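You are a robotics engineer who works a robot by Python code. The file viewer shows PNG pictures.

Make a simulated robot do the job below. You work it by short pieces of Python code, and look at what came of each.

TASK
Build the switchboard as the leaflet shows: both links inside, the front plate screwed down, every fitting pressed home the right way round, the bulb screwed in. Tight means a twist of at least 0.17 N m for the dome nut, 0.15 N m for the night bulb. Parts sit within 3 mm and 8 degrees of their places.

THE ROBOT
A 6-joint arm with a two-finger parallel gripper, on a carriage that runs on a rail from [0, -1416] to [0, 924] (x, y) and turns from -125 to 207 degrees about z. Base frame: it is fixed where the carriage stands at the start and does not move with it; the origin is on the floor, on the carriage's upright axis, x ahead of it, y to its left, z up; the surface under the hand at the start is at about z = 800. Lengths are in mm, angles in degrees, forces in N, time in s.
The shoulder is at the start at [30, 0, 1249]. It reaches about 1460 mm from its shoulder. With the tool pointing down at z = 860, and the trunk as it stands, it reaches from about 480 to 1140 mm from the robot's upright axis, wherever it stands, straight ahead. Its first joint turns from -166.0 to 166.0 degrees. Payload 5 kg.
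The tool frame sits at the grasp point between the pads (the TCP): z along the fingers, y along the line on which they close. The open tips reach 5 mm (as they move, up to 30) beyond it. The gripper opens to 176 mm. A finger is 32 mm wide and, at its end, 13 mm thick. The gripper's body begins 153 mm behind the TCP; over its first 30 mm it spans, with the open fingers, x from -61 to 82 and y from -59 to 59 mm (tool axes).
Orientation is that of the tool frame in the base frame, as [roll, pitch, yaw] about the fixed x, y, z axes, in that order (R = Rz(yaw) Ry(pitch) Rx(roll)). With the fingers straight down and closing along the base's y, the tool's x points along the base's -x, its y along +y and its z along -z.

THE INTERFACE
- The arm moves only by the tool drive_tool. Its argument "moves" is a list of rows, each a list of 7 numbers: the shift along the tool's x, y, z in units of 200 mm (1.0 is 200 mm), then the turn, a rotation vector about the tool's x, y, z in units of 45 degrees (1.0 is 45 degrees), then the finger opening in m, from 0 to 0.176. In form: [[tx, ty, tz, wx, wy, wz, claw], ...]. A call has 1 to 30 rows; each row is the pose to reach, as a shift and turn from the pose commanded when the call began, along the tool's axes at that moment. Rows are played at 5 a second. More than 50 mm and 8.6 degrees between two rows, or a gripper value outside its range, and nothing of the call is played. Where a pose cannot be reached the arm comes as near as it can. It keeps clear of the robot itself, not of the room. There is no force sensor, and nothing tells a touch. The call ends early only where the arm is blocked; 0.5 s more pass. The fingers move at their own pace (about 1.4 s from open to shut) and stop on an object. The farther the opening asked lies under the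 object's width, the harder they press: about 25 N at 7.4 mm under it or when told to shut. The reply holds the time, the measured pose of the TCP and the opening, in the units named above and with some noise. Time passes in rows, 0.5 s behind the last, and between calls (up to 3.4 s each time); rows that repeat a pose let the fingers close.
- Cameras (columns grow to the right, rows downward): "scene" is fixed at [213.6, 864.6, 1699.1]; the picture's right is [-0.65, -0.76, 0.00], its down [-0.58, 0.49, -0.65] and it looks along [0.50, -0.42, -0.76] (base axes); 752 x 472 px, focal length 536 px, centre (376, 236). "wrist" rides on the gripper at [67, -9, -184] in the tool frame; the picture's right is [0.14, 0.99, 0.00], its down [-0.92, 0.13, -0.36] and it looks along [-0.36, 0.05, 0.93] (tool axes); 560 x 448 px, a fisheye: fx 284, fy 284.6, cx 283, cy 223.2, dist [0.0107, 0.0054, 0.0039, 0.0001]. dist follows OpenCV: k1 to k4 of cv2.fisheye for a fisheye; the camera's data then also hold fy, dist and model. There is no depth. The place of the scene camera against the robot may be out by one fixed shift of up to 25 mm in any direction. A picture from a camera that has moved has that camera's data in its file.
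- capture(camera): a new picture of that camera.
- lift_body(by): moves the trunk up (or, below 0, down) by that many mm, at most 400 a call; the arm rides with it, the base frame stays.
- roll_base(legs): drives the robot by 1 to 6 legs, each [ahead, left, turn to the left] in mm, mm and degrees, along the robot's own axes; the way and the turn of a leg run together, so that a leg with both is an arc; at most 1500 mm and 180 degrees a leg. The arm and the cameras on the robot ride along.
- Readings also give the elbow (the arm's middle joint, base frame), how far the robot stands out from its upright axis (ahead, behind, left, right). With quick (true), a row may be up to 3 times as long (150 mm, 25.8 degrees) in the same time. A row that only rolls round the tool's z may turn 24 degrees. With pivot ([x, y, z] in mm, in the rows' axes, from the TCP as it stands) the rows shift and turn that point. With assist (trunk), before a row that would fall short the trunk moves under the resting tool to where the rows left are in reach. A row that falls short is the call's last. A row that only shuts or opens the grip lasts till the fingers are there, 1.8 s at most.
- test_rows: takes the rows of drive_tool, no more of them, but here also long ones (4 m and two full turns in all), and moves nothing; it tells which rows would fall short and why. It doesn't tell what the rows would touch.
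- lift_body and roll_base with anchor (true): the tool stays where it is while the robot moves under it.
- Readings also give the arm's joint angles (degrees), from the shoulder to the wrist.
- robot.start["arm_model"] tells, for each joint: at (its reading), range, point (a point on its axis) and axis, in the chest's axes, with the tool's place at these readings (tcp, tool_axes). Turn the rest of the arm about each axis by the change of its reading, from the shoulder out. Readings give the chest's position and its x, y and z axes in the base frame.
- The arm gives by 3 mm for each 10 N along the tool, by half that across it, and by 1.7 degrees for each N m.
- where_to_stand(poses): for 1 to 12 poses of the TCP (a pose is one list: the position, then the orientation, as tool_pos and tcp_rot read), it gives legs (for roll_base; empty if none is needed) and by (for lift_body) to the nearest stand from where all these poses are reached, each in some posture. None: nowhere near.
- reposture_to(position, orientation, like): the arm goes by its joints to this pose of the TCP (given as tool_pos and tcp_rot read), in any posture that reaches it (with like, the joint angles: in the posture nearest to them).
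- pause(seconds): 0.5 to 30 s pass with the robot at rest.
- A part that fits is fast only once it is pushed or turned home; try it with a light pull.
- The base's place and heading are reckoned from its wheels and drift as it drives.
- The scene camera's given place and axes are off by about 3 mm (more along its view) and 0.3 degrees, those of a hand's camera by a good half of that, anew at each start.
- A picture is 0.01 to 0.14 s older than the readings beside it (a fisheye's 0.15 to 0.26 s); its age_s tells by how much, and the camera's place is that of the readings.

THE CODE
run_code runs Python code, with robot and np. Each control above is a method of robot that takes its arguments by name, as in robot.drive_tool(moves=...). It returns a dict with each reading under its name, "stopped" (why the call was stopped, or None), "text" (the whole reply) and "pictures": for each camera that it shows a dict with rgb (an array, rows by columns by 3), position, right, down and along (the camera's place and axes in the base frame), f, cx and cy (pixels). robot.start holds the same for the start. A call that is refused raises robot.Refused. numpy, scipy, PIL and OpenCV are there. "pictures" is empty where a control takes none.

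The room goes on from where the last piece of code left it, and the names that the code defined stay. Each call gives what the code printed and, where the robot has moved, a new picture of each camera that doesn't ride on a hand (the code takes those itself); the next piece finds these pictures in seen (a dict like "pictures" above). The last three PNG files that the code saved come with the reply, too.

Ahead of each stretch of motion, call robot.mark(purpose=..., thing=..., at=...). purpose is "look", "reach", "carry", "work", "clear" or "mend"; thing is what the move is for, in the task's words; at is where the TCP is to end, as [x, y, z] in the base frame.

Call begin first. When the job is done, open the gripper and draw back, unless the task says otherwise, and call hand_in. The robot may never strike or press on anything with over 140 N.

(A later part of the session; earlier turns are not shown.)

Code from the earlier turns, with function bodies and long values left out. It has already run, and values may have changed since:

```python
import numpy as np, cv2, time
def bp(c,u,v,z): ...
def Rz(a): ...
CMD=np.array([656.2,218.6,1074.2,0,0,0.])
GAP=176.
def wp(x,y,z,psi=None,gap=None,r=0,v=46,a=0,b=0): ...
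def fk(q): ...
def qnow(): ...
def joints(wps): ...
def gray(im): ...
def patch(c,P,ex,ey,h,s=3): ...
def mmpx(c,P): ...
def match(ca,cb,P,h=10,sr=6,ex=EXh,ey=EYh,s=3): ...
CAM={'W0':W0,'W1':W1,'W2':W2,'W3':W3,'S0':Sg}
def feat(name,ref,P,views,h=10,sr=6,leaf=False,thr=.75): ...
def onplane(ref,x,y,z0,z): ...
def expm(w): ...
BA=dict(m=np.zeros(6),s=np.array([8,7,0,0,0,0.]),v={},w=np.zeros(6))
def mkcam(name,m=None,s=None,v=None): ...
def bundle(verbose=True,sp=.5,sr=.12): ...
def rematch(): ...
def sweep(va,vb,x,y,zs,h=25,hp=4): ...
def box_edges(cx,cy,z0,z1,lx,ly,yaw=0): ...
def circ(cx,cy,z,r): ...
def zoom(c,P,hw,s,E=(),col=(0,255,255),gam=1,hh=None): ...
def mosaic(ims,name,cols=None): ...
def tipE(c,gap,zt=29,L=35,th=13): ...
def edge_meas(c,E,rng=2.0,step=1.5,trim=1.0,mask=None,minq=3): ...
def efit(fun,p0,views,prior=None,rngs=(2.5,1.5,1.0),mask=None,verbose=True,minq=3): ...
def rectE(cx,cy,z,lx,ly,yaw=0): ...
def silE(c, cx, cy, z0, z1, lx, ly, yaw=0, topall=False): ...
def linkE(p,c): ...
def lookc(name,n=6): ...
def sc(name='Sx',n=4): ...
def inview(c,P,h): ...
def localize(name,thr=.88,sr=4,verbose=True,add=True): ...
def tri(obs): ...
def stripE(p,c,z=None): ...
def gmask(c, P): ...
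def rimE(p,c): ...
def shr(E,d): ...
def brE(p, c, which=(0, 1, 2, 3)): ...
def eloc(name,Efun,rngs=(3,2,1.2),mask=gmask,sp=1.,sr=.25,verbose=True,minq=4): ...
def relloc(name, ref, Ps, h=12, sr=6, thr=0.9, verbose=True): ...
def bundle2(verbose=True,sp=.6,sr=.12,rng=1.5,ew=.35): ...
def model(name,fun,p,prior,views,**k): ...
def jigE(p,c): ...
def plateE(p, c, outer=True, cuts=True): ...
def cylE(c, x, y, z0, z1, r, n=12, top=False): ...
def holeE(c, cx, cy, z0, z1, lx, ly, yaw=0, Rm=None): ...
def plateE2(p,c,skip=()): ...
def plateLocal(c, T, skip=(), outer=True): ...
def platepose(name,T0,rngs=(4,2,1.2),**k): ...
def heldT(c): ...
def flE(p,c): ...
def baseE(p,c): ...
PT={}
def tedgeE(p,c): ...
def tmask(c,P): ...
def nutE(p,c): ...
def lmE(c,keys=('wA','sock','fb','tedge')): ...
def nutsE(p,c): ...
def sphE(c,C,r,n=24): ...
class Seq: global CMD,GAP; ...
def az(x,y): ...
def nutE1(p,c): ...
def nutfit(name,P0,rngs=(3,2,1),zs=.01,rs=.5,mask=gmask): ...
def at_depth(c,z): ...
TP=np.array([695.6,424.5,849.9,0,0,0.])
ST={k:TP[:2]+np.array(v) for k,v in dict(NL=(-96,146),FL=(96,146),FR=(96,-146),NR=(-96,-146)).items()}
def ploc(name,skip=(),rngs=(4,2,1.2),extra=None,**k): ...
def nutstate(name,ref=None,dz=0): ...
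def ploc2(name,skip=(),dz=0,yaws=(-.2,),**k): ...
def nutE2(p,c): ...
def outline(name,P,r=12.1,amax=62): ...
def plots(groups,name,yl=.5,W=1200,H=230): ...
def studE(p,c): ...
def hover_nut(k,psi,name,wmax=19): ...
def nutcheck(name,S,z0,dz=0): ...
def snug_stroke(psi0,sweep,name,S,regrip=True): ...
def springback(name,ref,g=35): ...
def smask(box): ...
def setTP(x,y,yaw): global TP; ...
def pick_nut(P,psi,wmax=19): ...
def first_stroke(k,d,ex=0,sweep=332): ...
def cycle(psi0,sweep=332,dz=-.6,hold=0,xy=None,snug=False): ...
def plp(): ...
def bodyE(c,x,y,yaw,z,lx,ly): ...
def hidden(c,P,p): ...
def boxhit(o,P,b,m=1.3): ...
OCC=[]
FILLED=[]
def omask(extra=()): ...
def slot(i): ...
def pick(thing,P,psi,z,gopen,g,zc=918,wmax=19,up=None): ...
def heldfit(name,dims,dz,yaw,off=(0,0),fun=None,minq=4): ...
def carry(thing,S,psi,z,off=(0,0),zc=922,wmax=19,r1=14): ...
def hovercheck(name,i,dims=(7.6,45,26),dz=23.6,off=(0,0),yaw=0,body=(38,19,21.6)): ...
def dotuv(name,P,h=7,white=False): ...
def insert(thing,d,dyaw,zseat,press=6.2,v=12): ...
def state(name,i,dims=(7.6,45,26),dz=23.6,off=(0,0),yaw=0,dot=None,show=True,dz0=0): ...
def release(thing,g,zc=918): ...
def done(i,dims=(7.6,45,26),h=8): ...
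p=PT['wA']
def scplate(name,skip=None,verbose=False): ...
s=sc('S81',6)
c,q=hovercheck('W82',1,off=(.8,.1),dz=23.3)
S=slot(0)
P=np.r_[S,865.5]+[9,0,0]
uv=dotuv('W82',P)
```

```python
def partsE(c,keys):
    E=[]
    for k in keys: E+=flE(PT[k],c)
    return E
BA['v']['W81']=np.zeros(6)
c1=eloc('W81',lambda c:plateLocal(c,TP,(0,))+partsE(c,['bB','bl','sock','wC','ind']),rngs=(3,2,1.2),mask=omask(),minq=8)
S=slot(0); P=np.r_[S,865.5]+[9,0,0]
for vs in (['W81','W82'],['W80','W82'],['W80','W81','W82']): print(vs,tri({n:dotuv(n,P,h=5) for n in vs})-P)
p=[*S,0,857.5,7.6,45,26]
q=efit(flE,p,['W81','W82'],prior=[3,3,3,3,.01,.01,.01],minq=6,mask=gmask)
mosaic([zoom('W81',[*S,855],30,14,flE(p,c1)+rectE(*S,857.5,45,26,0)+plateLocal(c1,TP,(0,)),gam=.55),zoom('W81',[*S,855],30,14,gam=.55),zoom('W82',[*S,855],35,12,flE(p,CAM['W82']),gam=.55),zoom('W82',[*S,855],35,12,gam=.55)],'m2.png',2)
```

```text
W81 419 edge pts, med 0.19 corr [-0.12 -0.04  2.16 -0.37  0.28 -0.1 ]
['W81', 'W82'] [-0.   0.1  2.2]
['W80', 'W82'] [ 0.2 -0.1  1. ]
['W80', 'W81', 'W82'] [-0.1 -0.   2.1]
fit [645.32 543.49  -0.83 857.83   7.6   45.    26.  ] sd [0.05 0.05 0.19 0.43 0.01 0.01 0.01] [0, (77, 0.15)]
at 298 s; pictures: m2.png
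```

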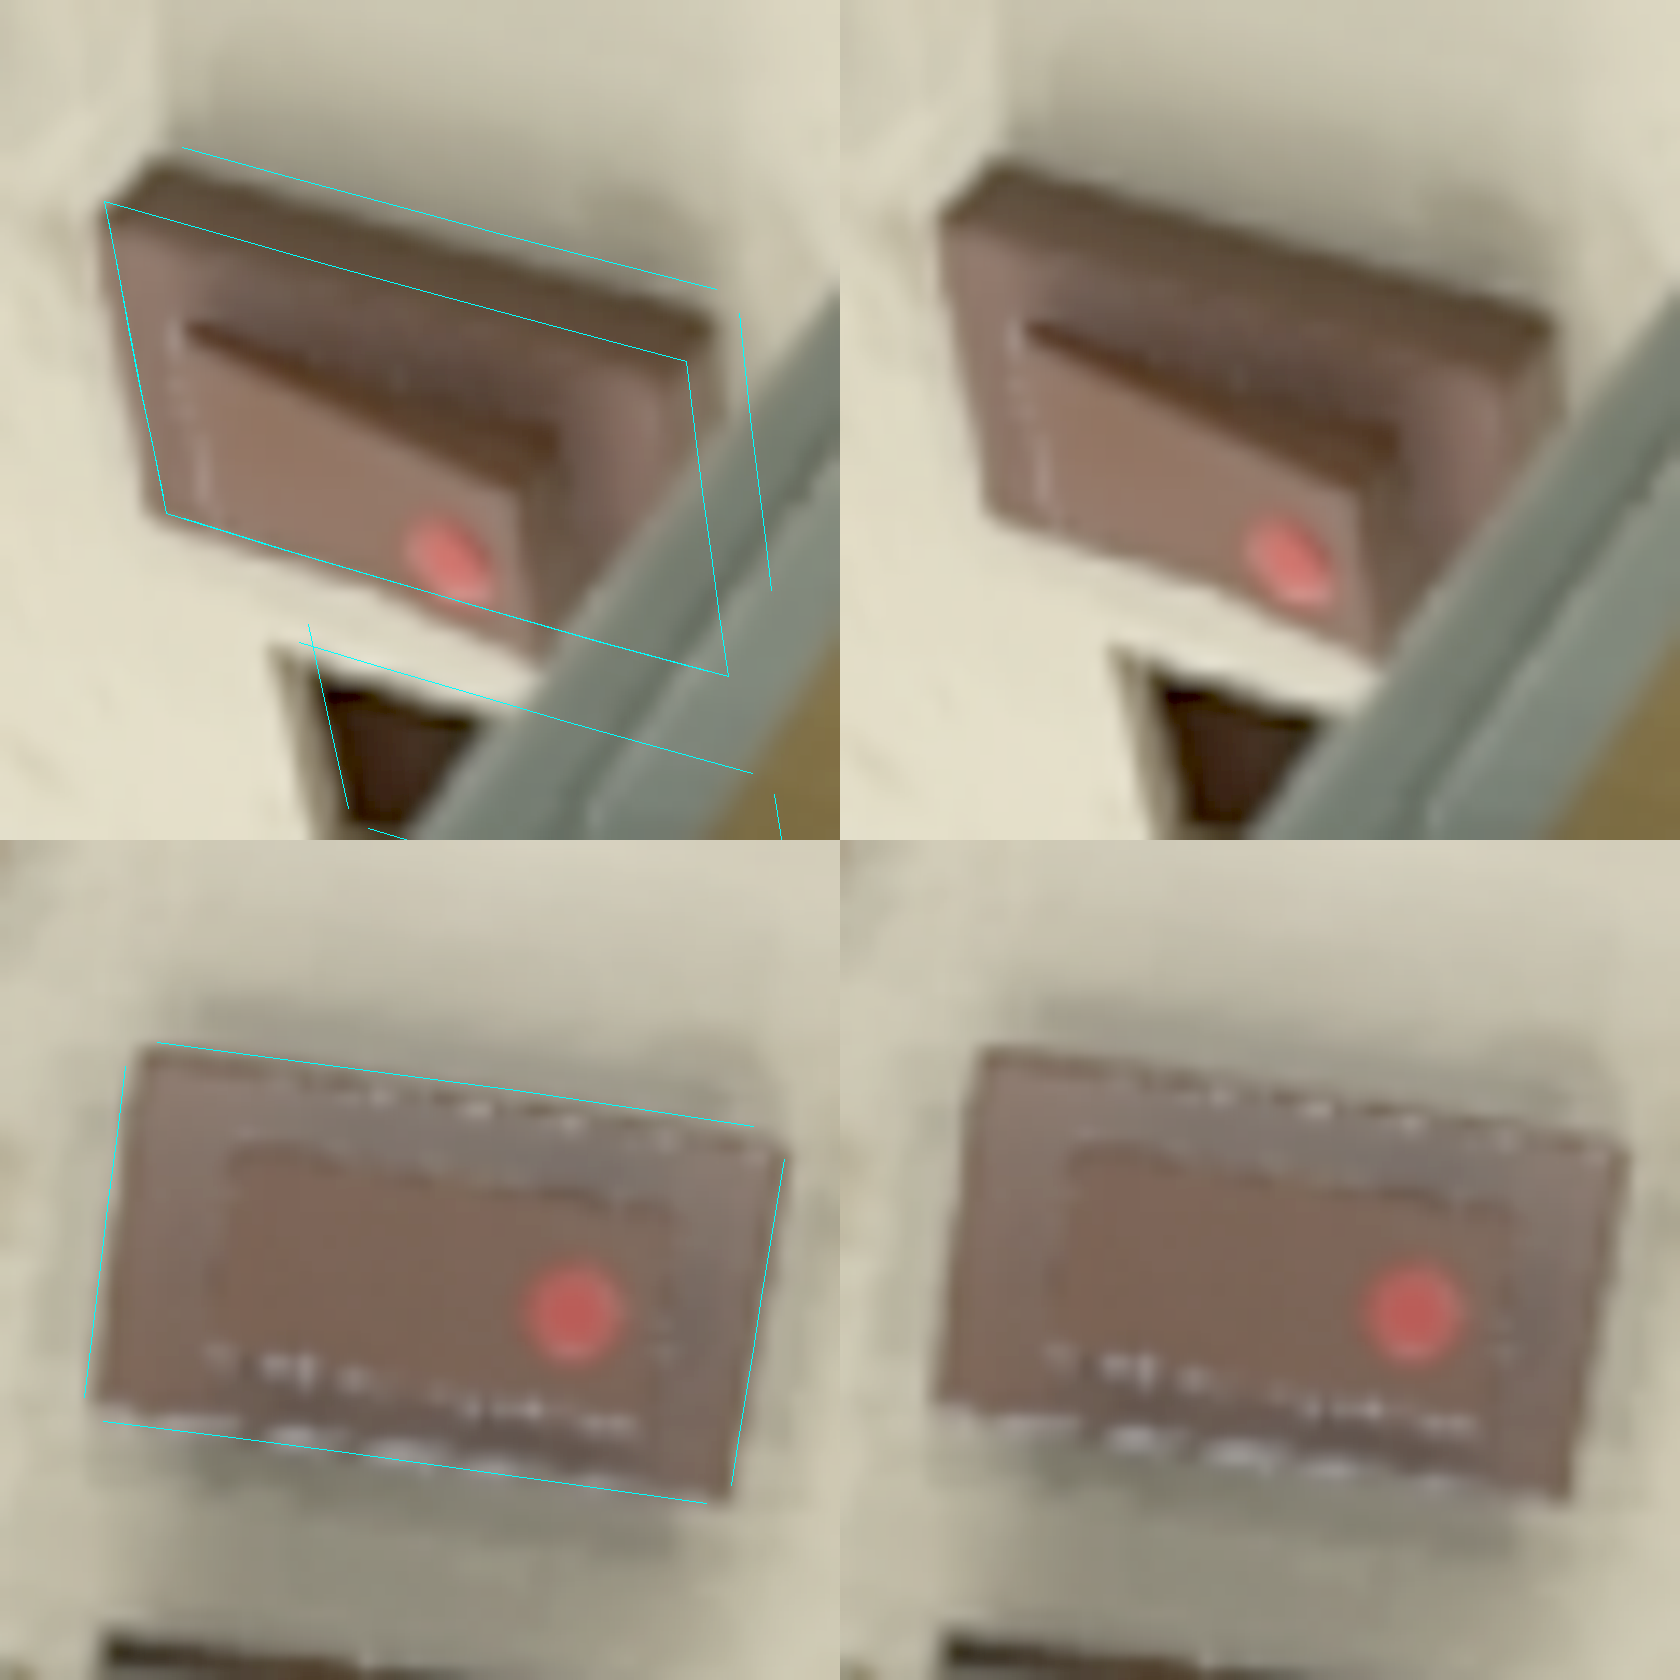

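```python
insert('white switch',(-.2,1.1),.2,881.7,press=7)
c=state('W83',1,dot=(9,0,8),dz0=6)
S=slot(0); P=np.r_[S,865.5]+[9,0,0]; uv=dotuv('W83',P); print('dot0',uv,bp(c,*uv,P[2])-P)
```

```text
rows 8 t 299.9 cmd [644.7 503.6 874.7 -89.8   0.    0. ] err [ 1.6 -0.7  9.1] rot err [ 0.1  0.  -0.3] gap 44.7 J [-8.6, 30.8, 0.0, 122.5, 0.1, 26.7, 98.4] chest z 1080.5
W83 362 edge pts, med 0.13 corr [ 0.7  -0.49  7.99 -0.1  -0.15 -0.41]
tool [645.4 503.1 882.7] cmd z 874.7 give 7.987125474253503
dot uv [293.5 209.4] at seat height -> [ 0.5 -0.3  0. ]
dot0 [301.2 156.5] [ 0.3 -0.3  0. ]
at 300 s; pictures: scene, m.png
```

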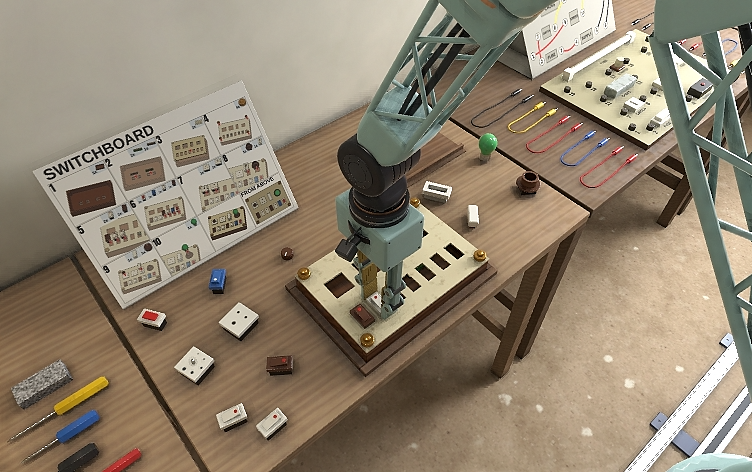

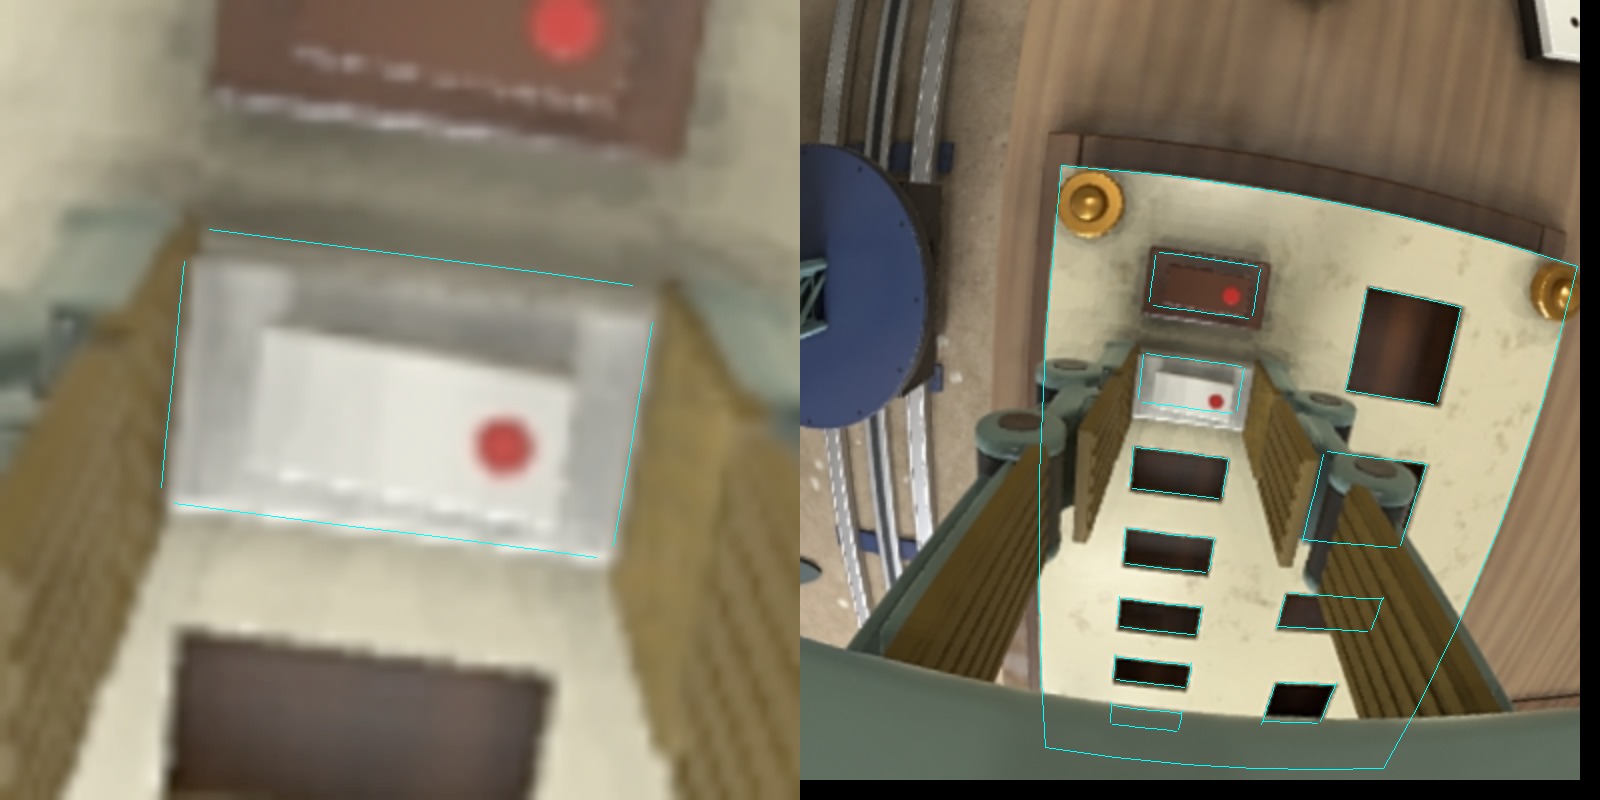

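```python
c1=CAM['W81']
I=zoom('W81',[690,545,850],150,5,plateLocal(c1,TP,(0,))+circ(*ST['FL'],861.1,12.1) if 'FL' in ST else plateLocal(c1,TP,(0,)),gam=.8,hh=90); I.save('m.png')
print(ST)
I=zoom('W81',[780,740,829],270,3,partsE(c1,['bB','bl','sock','wC','ind']),gam=.8,hh=110); I.save('m2.png')
s=sc('S83',8); S=slot(1)
mosaic([zoom('S83',[*S,855],30,14,flE([*S,0,857.5,7.6,45,26],s)+plateLocal(s,TP,(0,1)),gam=.8),zoom('S83',[*S,855],30,14,gam=.8)],'m3.png')
```

```text
{'NL': array([599.6, 570.2]), 'FL': array([791.8, 570.5]), 'FR': array([792.2, 278.2]), 'NR': array([600. , 277.8])}
at 300 s; pictures: m.png, m2.png, m3.png
```

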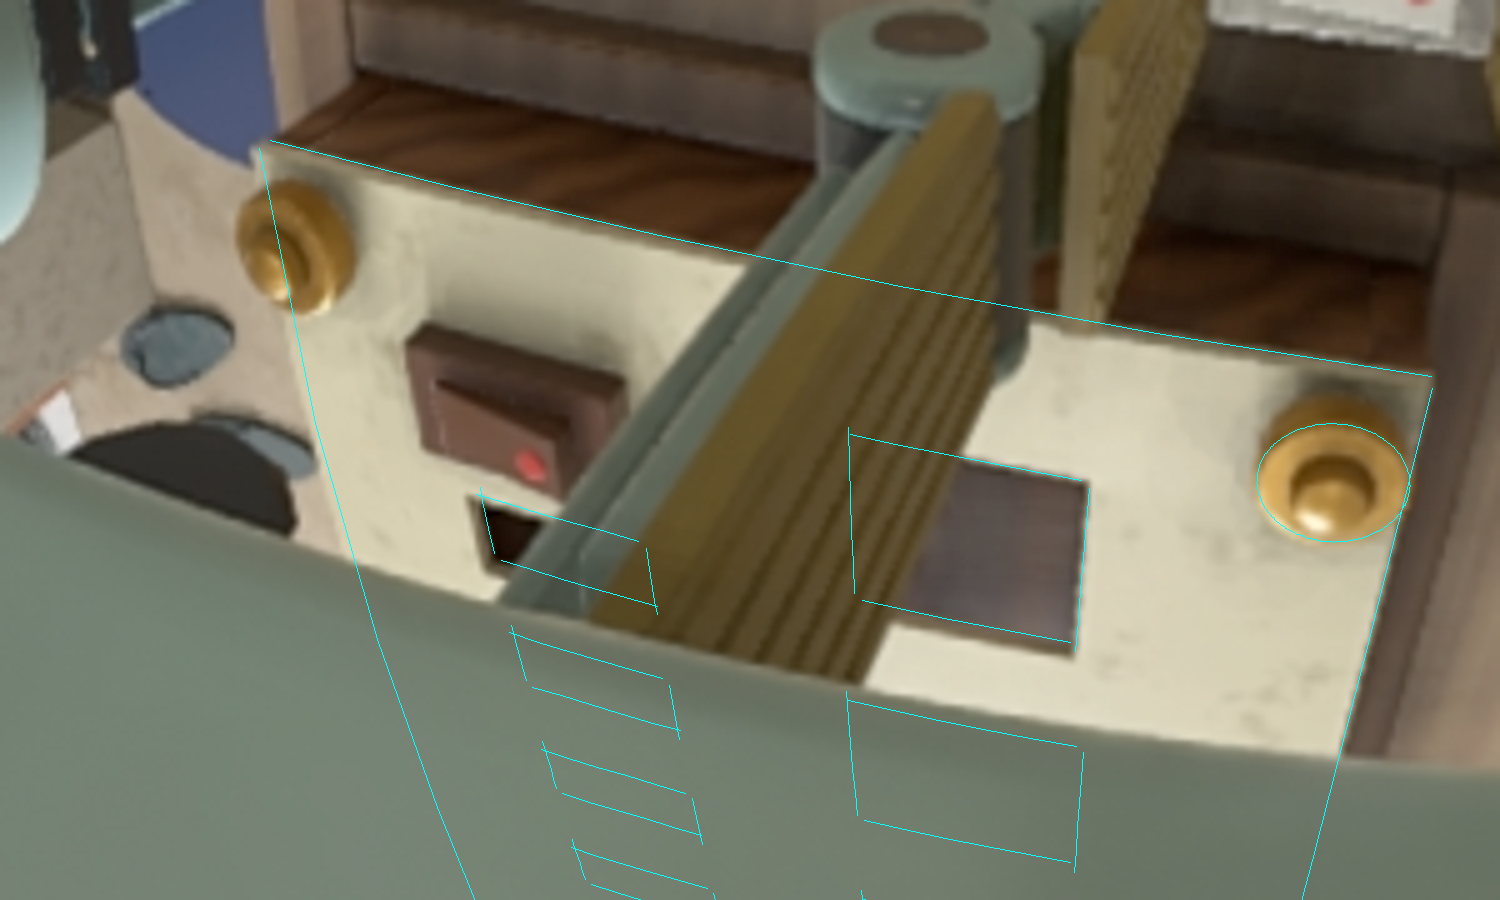

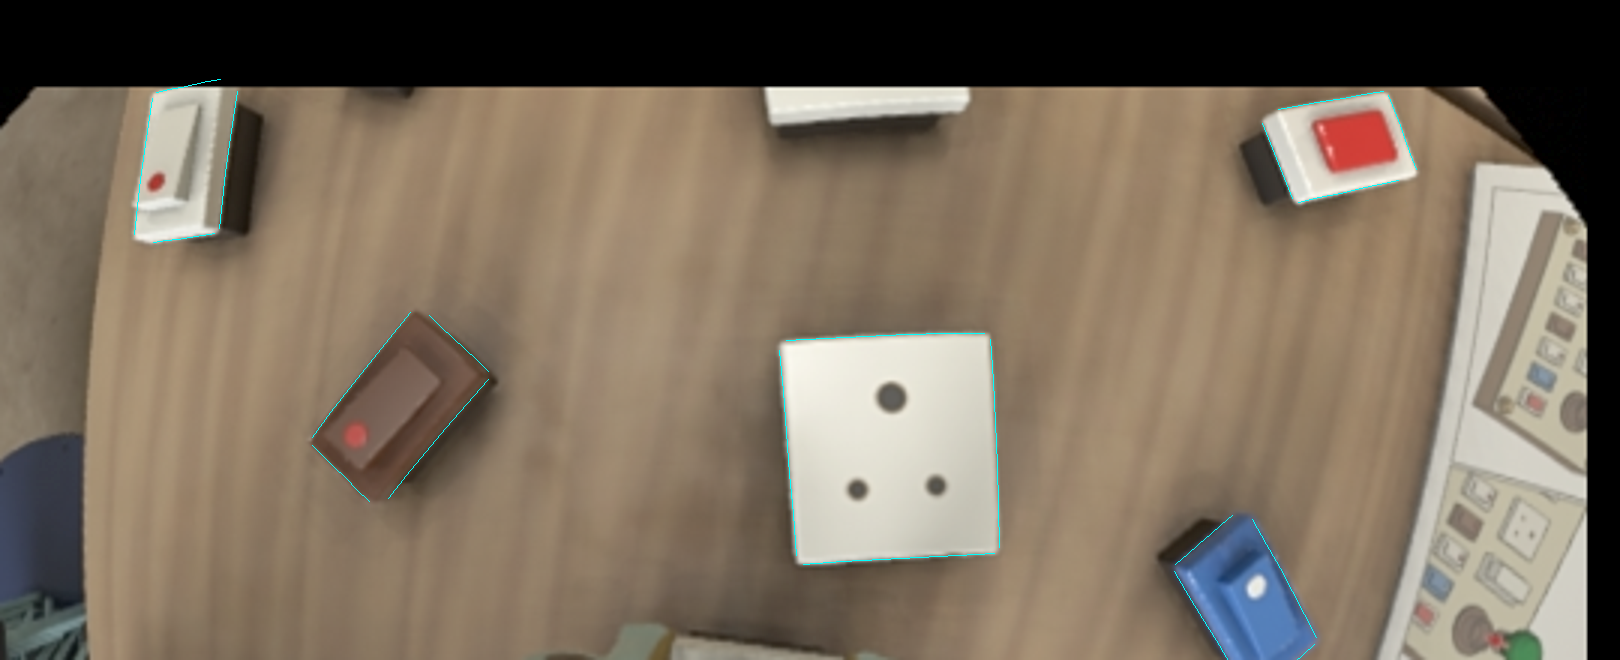

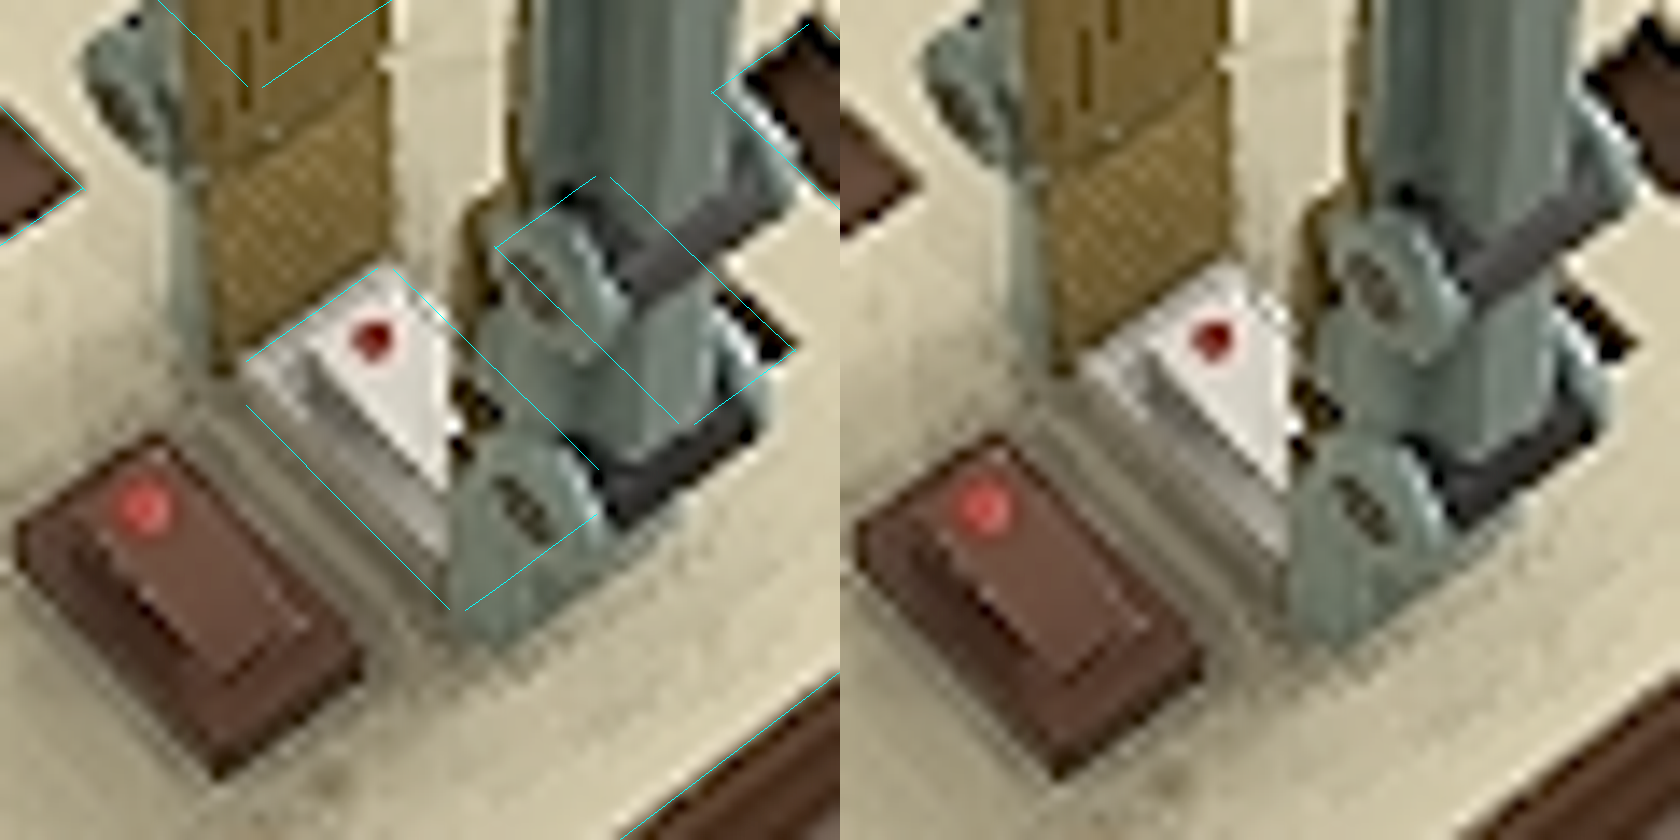

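```python
Seq().go(wp(CMD[0]-.4,CMD[1],869.8,v=2.5)).hold(2).run()
c=state('W84',1,dot=(9,0,8),dz0=11.5)
S=slot(0); P=np.r_[S,865.5]+[9,0,0]; uv=dotuv('W84',P); print('dot0',uv,bp(c,*uv,P[2])-P)
```

```text
rows 4 t 300.8 cmd [644.3 503.6 869.8 -89.8   0.    0. ] err [ 1.4  0.3 12.3] rot err [ 0.3 -0.3 -0.4] gap 44.7 J [-8.5, 30.8, 0.0, 122.7, 0.3, 26.2, 98.2] chest z 1080.5
W84 349 edge pts, med 0.13 corr [ 0.97 -0.56 12.63  0.04 -0.53 -0.41]
tool [645.3 503.1 882.4] cmd z 869.8 give 12.63446429318742
dot uv [293.5 209.5] at seat height -> [ 0.5 -0.3  0. ]
dot0 [301.4 156.6] [ 0.3 -0.4  0. ]
at 301 s; pictures: scene, m.png
```

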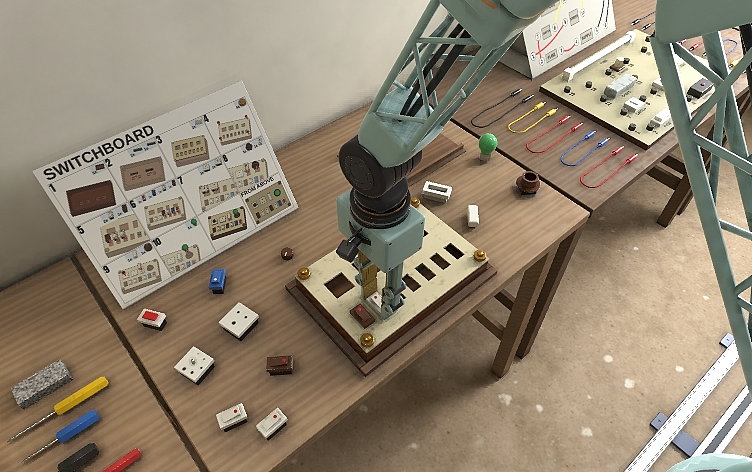

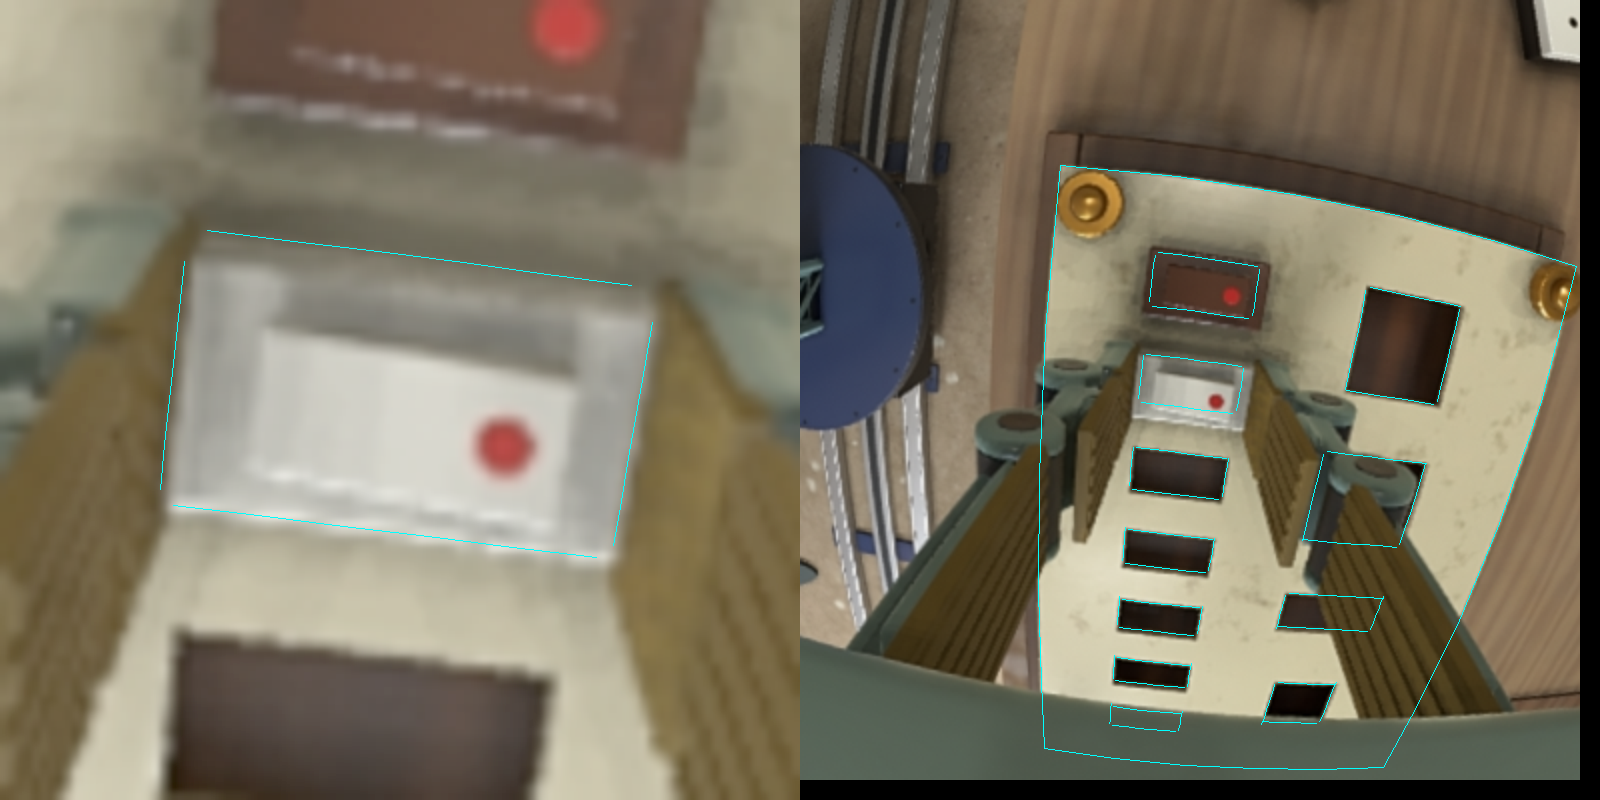

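```python
Seq().go(wp(CMD[0]+.4,CMD[1],885.3,v=8)).hold(2).run()
c=state('W85',1,dot=(9,0,8),dz0=-2,show=False)
```

```text
rows 5 t 301.9 cmd [644.7 503.6 885.3 -89.8   0.    0. ] err [ 0.7  0.1 -2.7] rot err [ 0.3 -0.2 -0.4] gap 44.7 J [-8.5, 30.6, 0.0, 122.8, 0.3, 26.3, 98.3] chest z 1080.6
W85 355 edge pts, med 0.12 corr [ 0.5  -0.57 -3.    0.06 -0.4  -0.48]
tool [645.2 503.1 882.3] cmd z 885.3 give -2.995711487992253
dot uv [293.7 209.9] at seat height -> [ 0.6 -0.6  0. ]
at 302 s; pictures: scene
```

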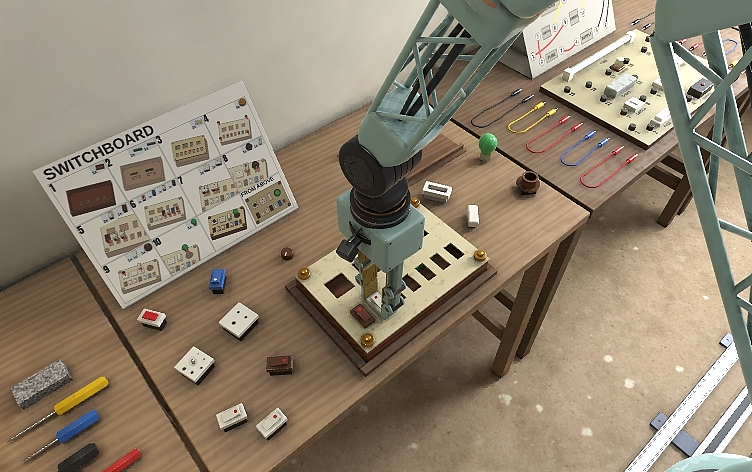

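```python
release('white switch',54); done(1)
p=PT['wC']
pick('white switch',p,p[2]+90,852.3,57,36,zc=918)
def pickcheck(name,p,dims=(7.6,45,26),gap=45,white=False,dot=True):
    c=lookc(name)
    q=efit(flE,[*p[:3],CMD[2]-23.3,*dims],[name],prior=[5,5,5,.05,.05,.05,.05],minq=4)
    h=c['toolR'].T@(np.r_[q[:2],q[3]]-c['toolp']); print('held',h,'yaw in hand',q[2]-CMD[3])
    if dot: print(dotuv(name,np.r_[q[:2],q[3]+8]+Rz(q[2])@[9,0,0],white=white))
    mosaic([zoom(name,[p[0],p[1],828],55,7,flE(q,c)+tipE(c,gap,29.5),gam=.8),zoom(name,[p[0],p[1],828],200,2)],'m.png')
    return h,q
h,q=pickcheck('W86',p)
print(scplate(sc('S86',4) and 'S86'))
```

```text
rows 12 t 305.7 cmd [596.8 778.  852.3   3.7   0.    0. ] err [ 0.1 -0.9  0.7] rot err [-0.1 -0.   0. ] gap 45.0 J [-33.1, 35.9, 0.0, 116.4, -0.3, 27.8, 29.5] chest z 1080.7
fit [597.71 778.09 -86.41 829.01   7.61  45.02  26.03] sd [0.04 0.05 0.18 0.05 0.05 0.05 0.04] [(87, 0.24)]
held [-0.9  0.1 23.3] yaw in hand -90.07658201189824
[269.4 208.8]
[695.5 423.4   0.2]
at 306 s; pictures: scene, m.png
```

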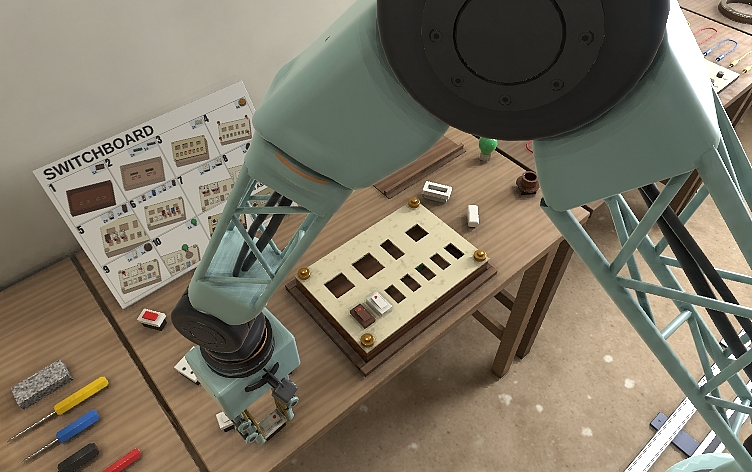

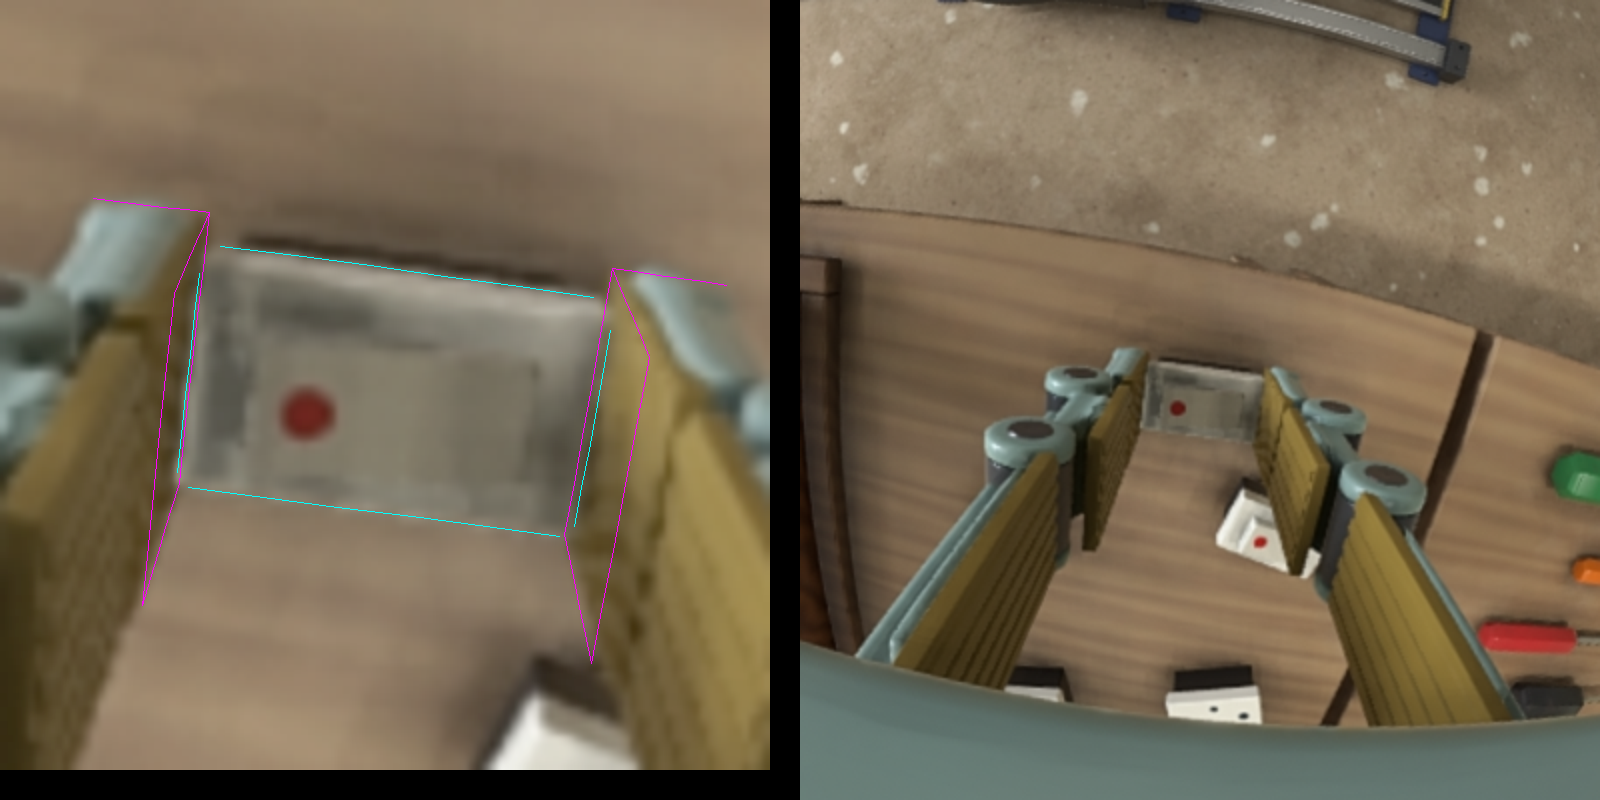

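```python
setTP(695.3,423.7,.2)
carry('white switch',slot(2),90.3,908,off=(-.9,.1),zc=938)
c,q=hovercheck('W87',2,off=(-.9,.1),dz=25)
P=np.r_[q[:2],q[3]+8]+[9,0,0]; uv=dotuv('W87',P); print('dot',uv,bp(c,*uv,P[2])-P)
```

```text
rows 15 t 309.1 cmd [645.  462.6 908.   90.3   0.    0. ] err [-0.1 -0.4  0.7] rot err [-0.1 -0.2 -0.1] gap 45.0 J [-4.9, 28.4, 0.0, 122.6, -0.4, 28.9, -85.0] chest z 1080.7
W87 630 edge pts, med 0.13 corr [-0.03 -0.18 -0.05 -0.01 -0.22 -0.04]
fit [644.67 463.78   0.38 882.94   7.6   44.95  26.02] sd [0.05 0.04 0.16 0.05 0.05 0.04 0.04] [(99, 0.19)]
held [-1.3  0.4 25. ] to go [ 0.2 -0.3] dyaw -0.1793131483337394 top above plate 33.04342431070825
dot [269.5 208.8] [0.1 0.3 0. ]
at 309 s; pictures: scene, m.png
```

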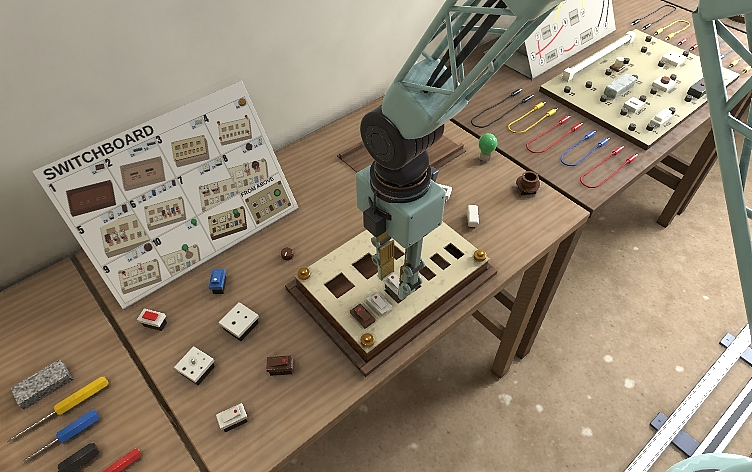

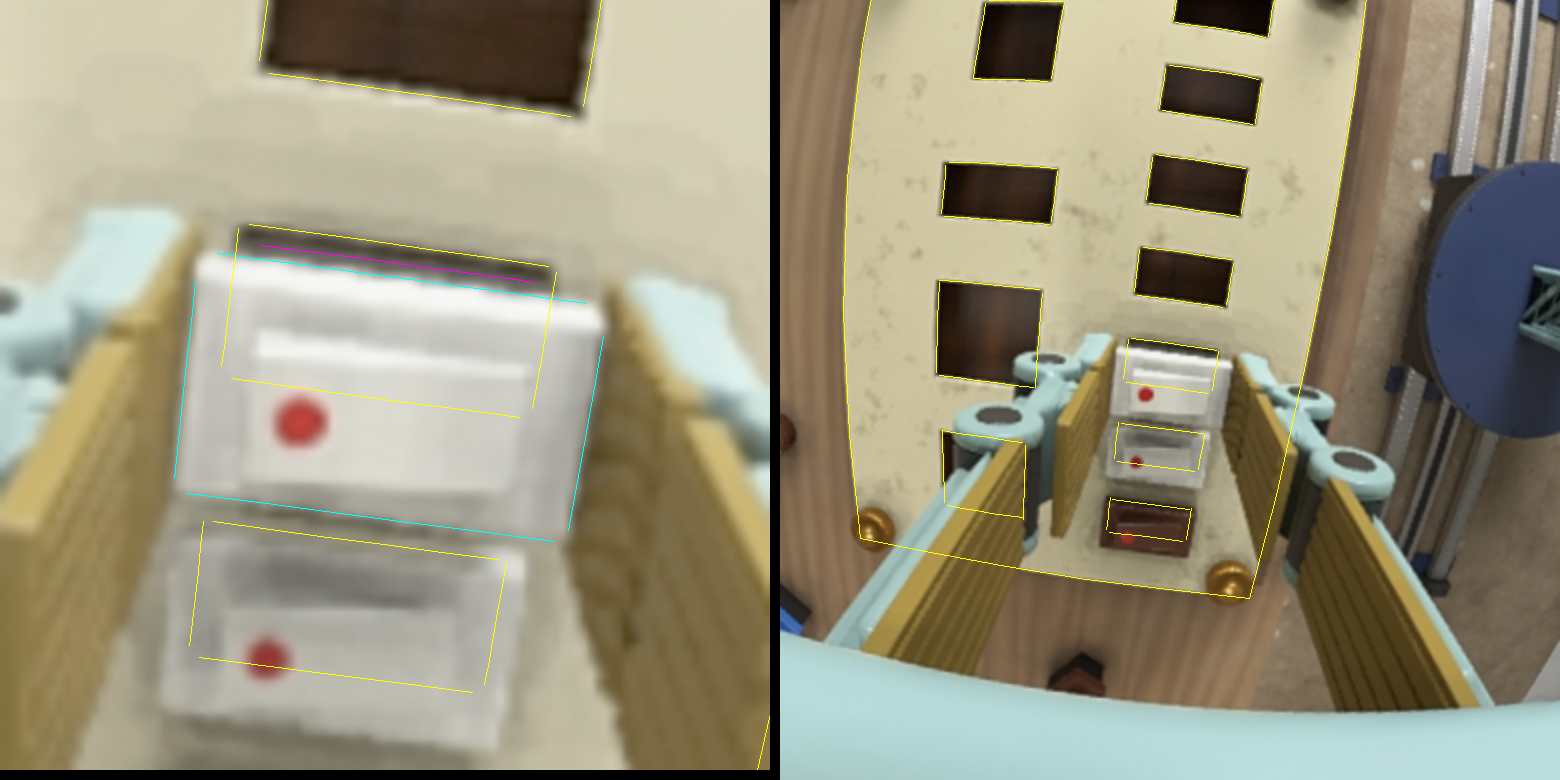

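```python
setTP(695.3,423.7,.2)
for n,sk,dz in (('W85',(0,1),-3),('W82',(0,1),0)): ploc2(n,skip=sk,dz=dz,yaws=(0,),mask=omask(),verbose=False)
for i,vs in ((0,['W85','W87']),(0,['W82','W87']),(1,['W85','W87'])):
    P=np.r_[slot(i),865.5]+[9,0,0]; print(i,vs,tri({n:dotuv(n,P,h=5) for n in vs})-P)
def insert(thing,d,dyaw,zseat,press=8,pull=1.8,v=12):
    X,Y=CMD[0]+d[0],CMD[1]+d[1]; ps=CMD[3]+dyaw
    robot.mark(purpose='work',thing=thing,at=[X,Y,zseat])
    s=Seq().go(wp(X,Y,CMD[2]-1,ps,r=.8,v=3),wp(X,Y,CMD[2]-6,ps,r=.5,v=5),wp(X,Y,zseat+3,ps,r=.5,v=v),wp(X,Y,zseat-press,ps,v=4)).hold(2)
    if pull is not None: s.go(wp(X,Y,zseat+pull,ps,v=7)).hold(2)
    s.run()
insert('white switch',(.1,-.3),-.15,882.5,pull=2.2)
c=state('W88',2,dot=(9,0,8),dz0=-2)
```

```text
0 ['W85', 'W87'] [ 0.2 -0.3  1. ]
0 ['W82', 'W87'] [ 0.2 -0.2  1. ]
1 ['W85', 'W87'] [0.4 0.  1.7]
rows 12 t 311.6 cmd [645.1 462.3 884.7  90.1   0.    0. ] err [-0.5 -1.7 -3.2] rot err [-0.   0.   0.1] gap 45.0 J [-4.8, 30.6, 0.0, 123.3, 0.1, 26.2, -85.6] chest z 1080.6
W88 627 edge pts, med 0.11 corr [-0.15  0.43 -3.77  0.2  -0.01  0.13]
tool [644.9 462.8 880.9] cmd z 884.7 give -3.7677159964533757
dot uv [269.5 208.8] at seat height -> [-0.2  0.4  0. ]
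at 312 s; pictures: scene, m.png
```

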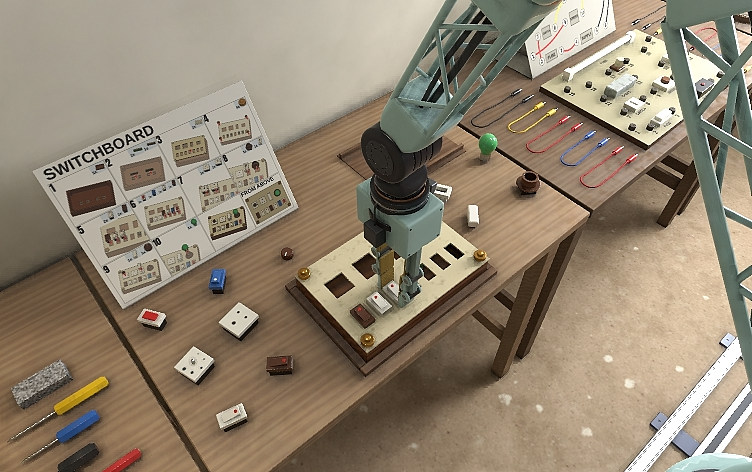

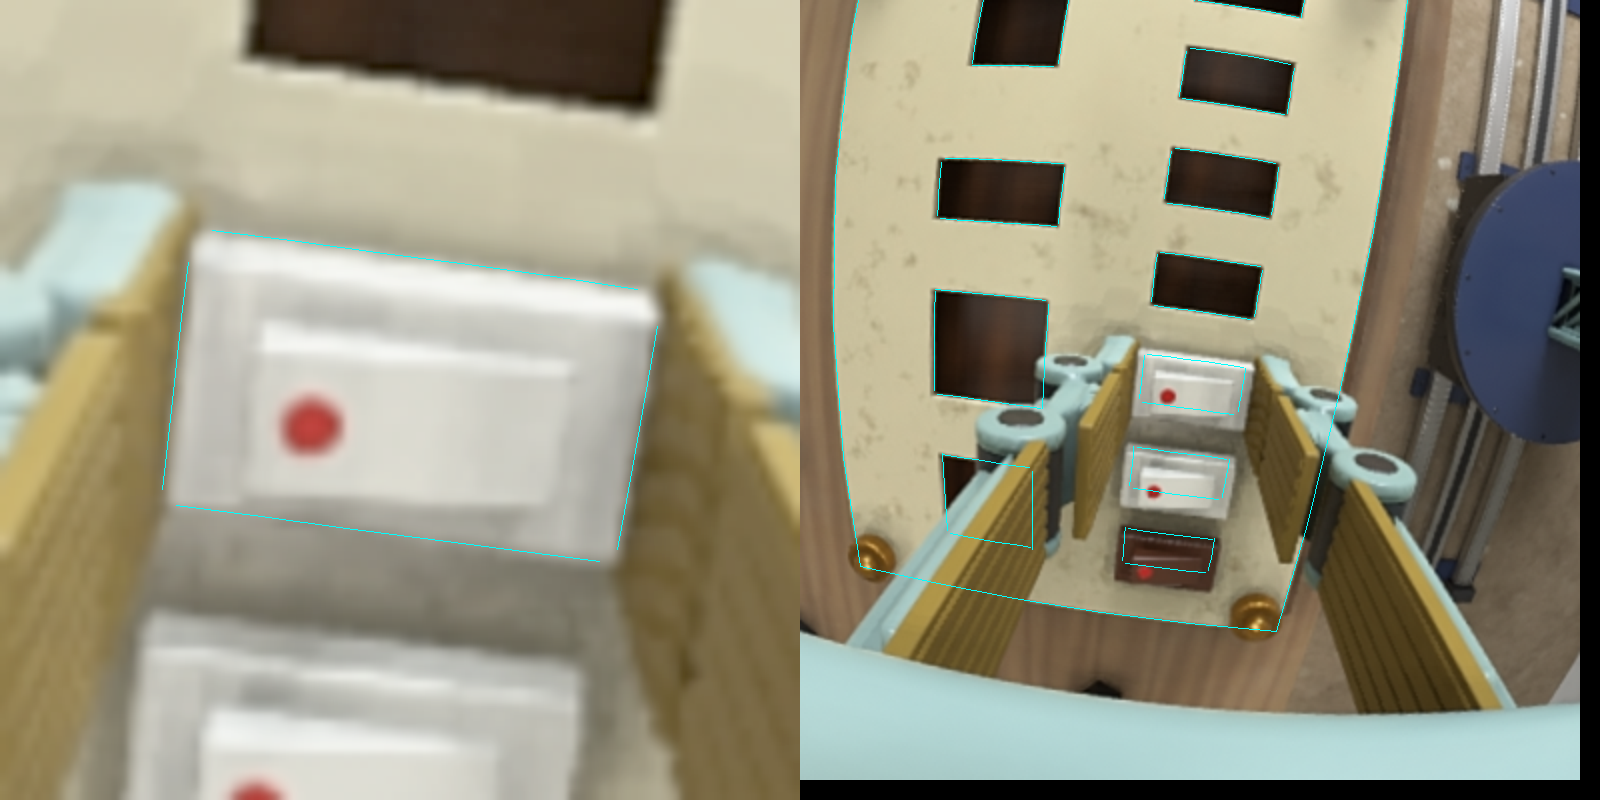

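```python
def release(thing,g,z=None,zc=918):
    robot.mark(purpose='clear',thing=thing,at=[CMD[0],CMD[1],zc]); s=Seq()
    if z is not None: s.st.append((np.r_[CMD[:2],z,CMD[3:]],GAP))
    s.grip(g).run(quiet=True)
release('white switch',54,z=881.5); done(2)
p=PT['bB']
pick('brown switch',p,p[2]+90,852.3,57,36,zc=918)
h,q=pickcheck('W89',p)
sc('S89',4); print(scplate('S89'))
```

```text
rows 13 t 316.1 cmd [678.5 708.4 852.3 -36.    0.    0. ] err [ 0.4 -0.9  0.4] rot err [-0.1 -0.2 -0.2] gap 44.7 J [-24.8, 37.9, 0.0, 111.4, -0.4, 30.7, 61.4] chest z 1080.7
fit [ 679.16  708.21 -125.97  828.98    7.58   44.99   25.9 ] sd [0.05 0.05 0.17 0.05 0.05 0.04 0.04] [(90, 0.24)]
held [-0.7  0.2 23.3] yaw in hand -89.97884584939044
[269.6 208.8]
[695.4 423.4   0.2]
at 316 s; pictures: scene, m.png
```

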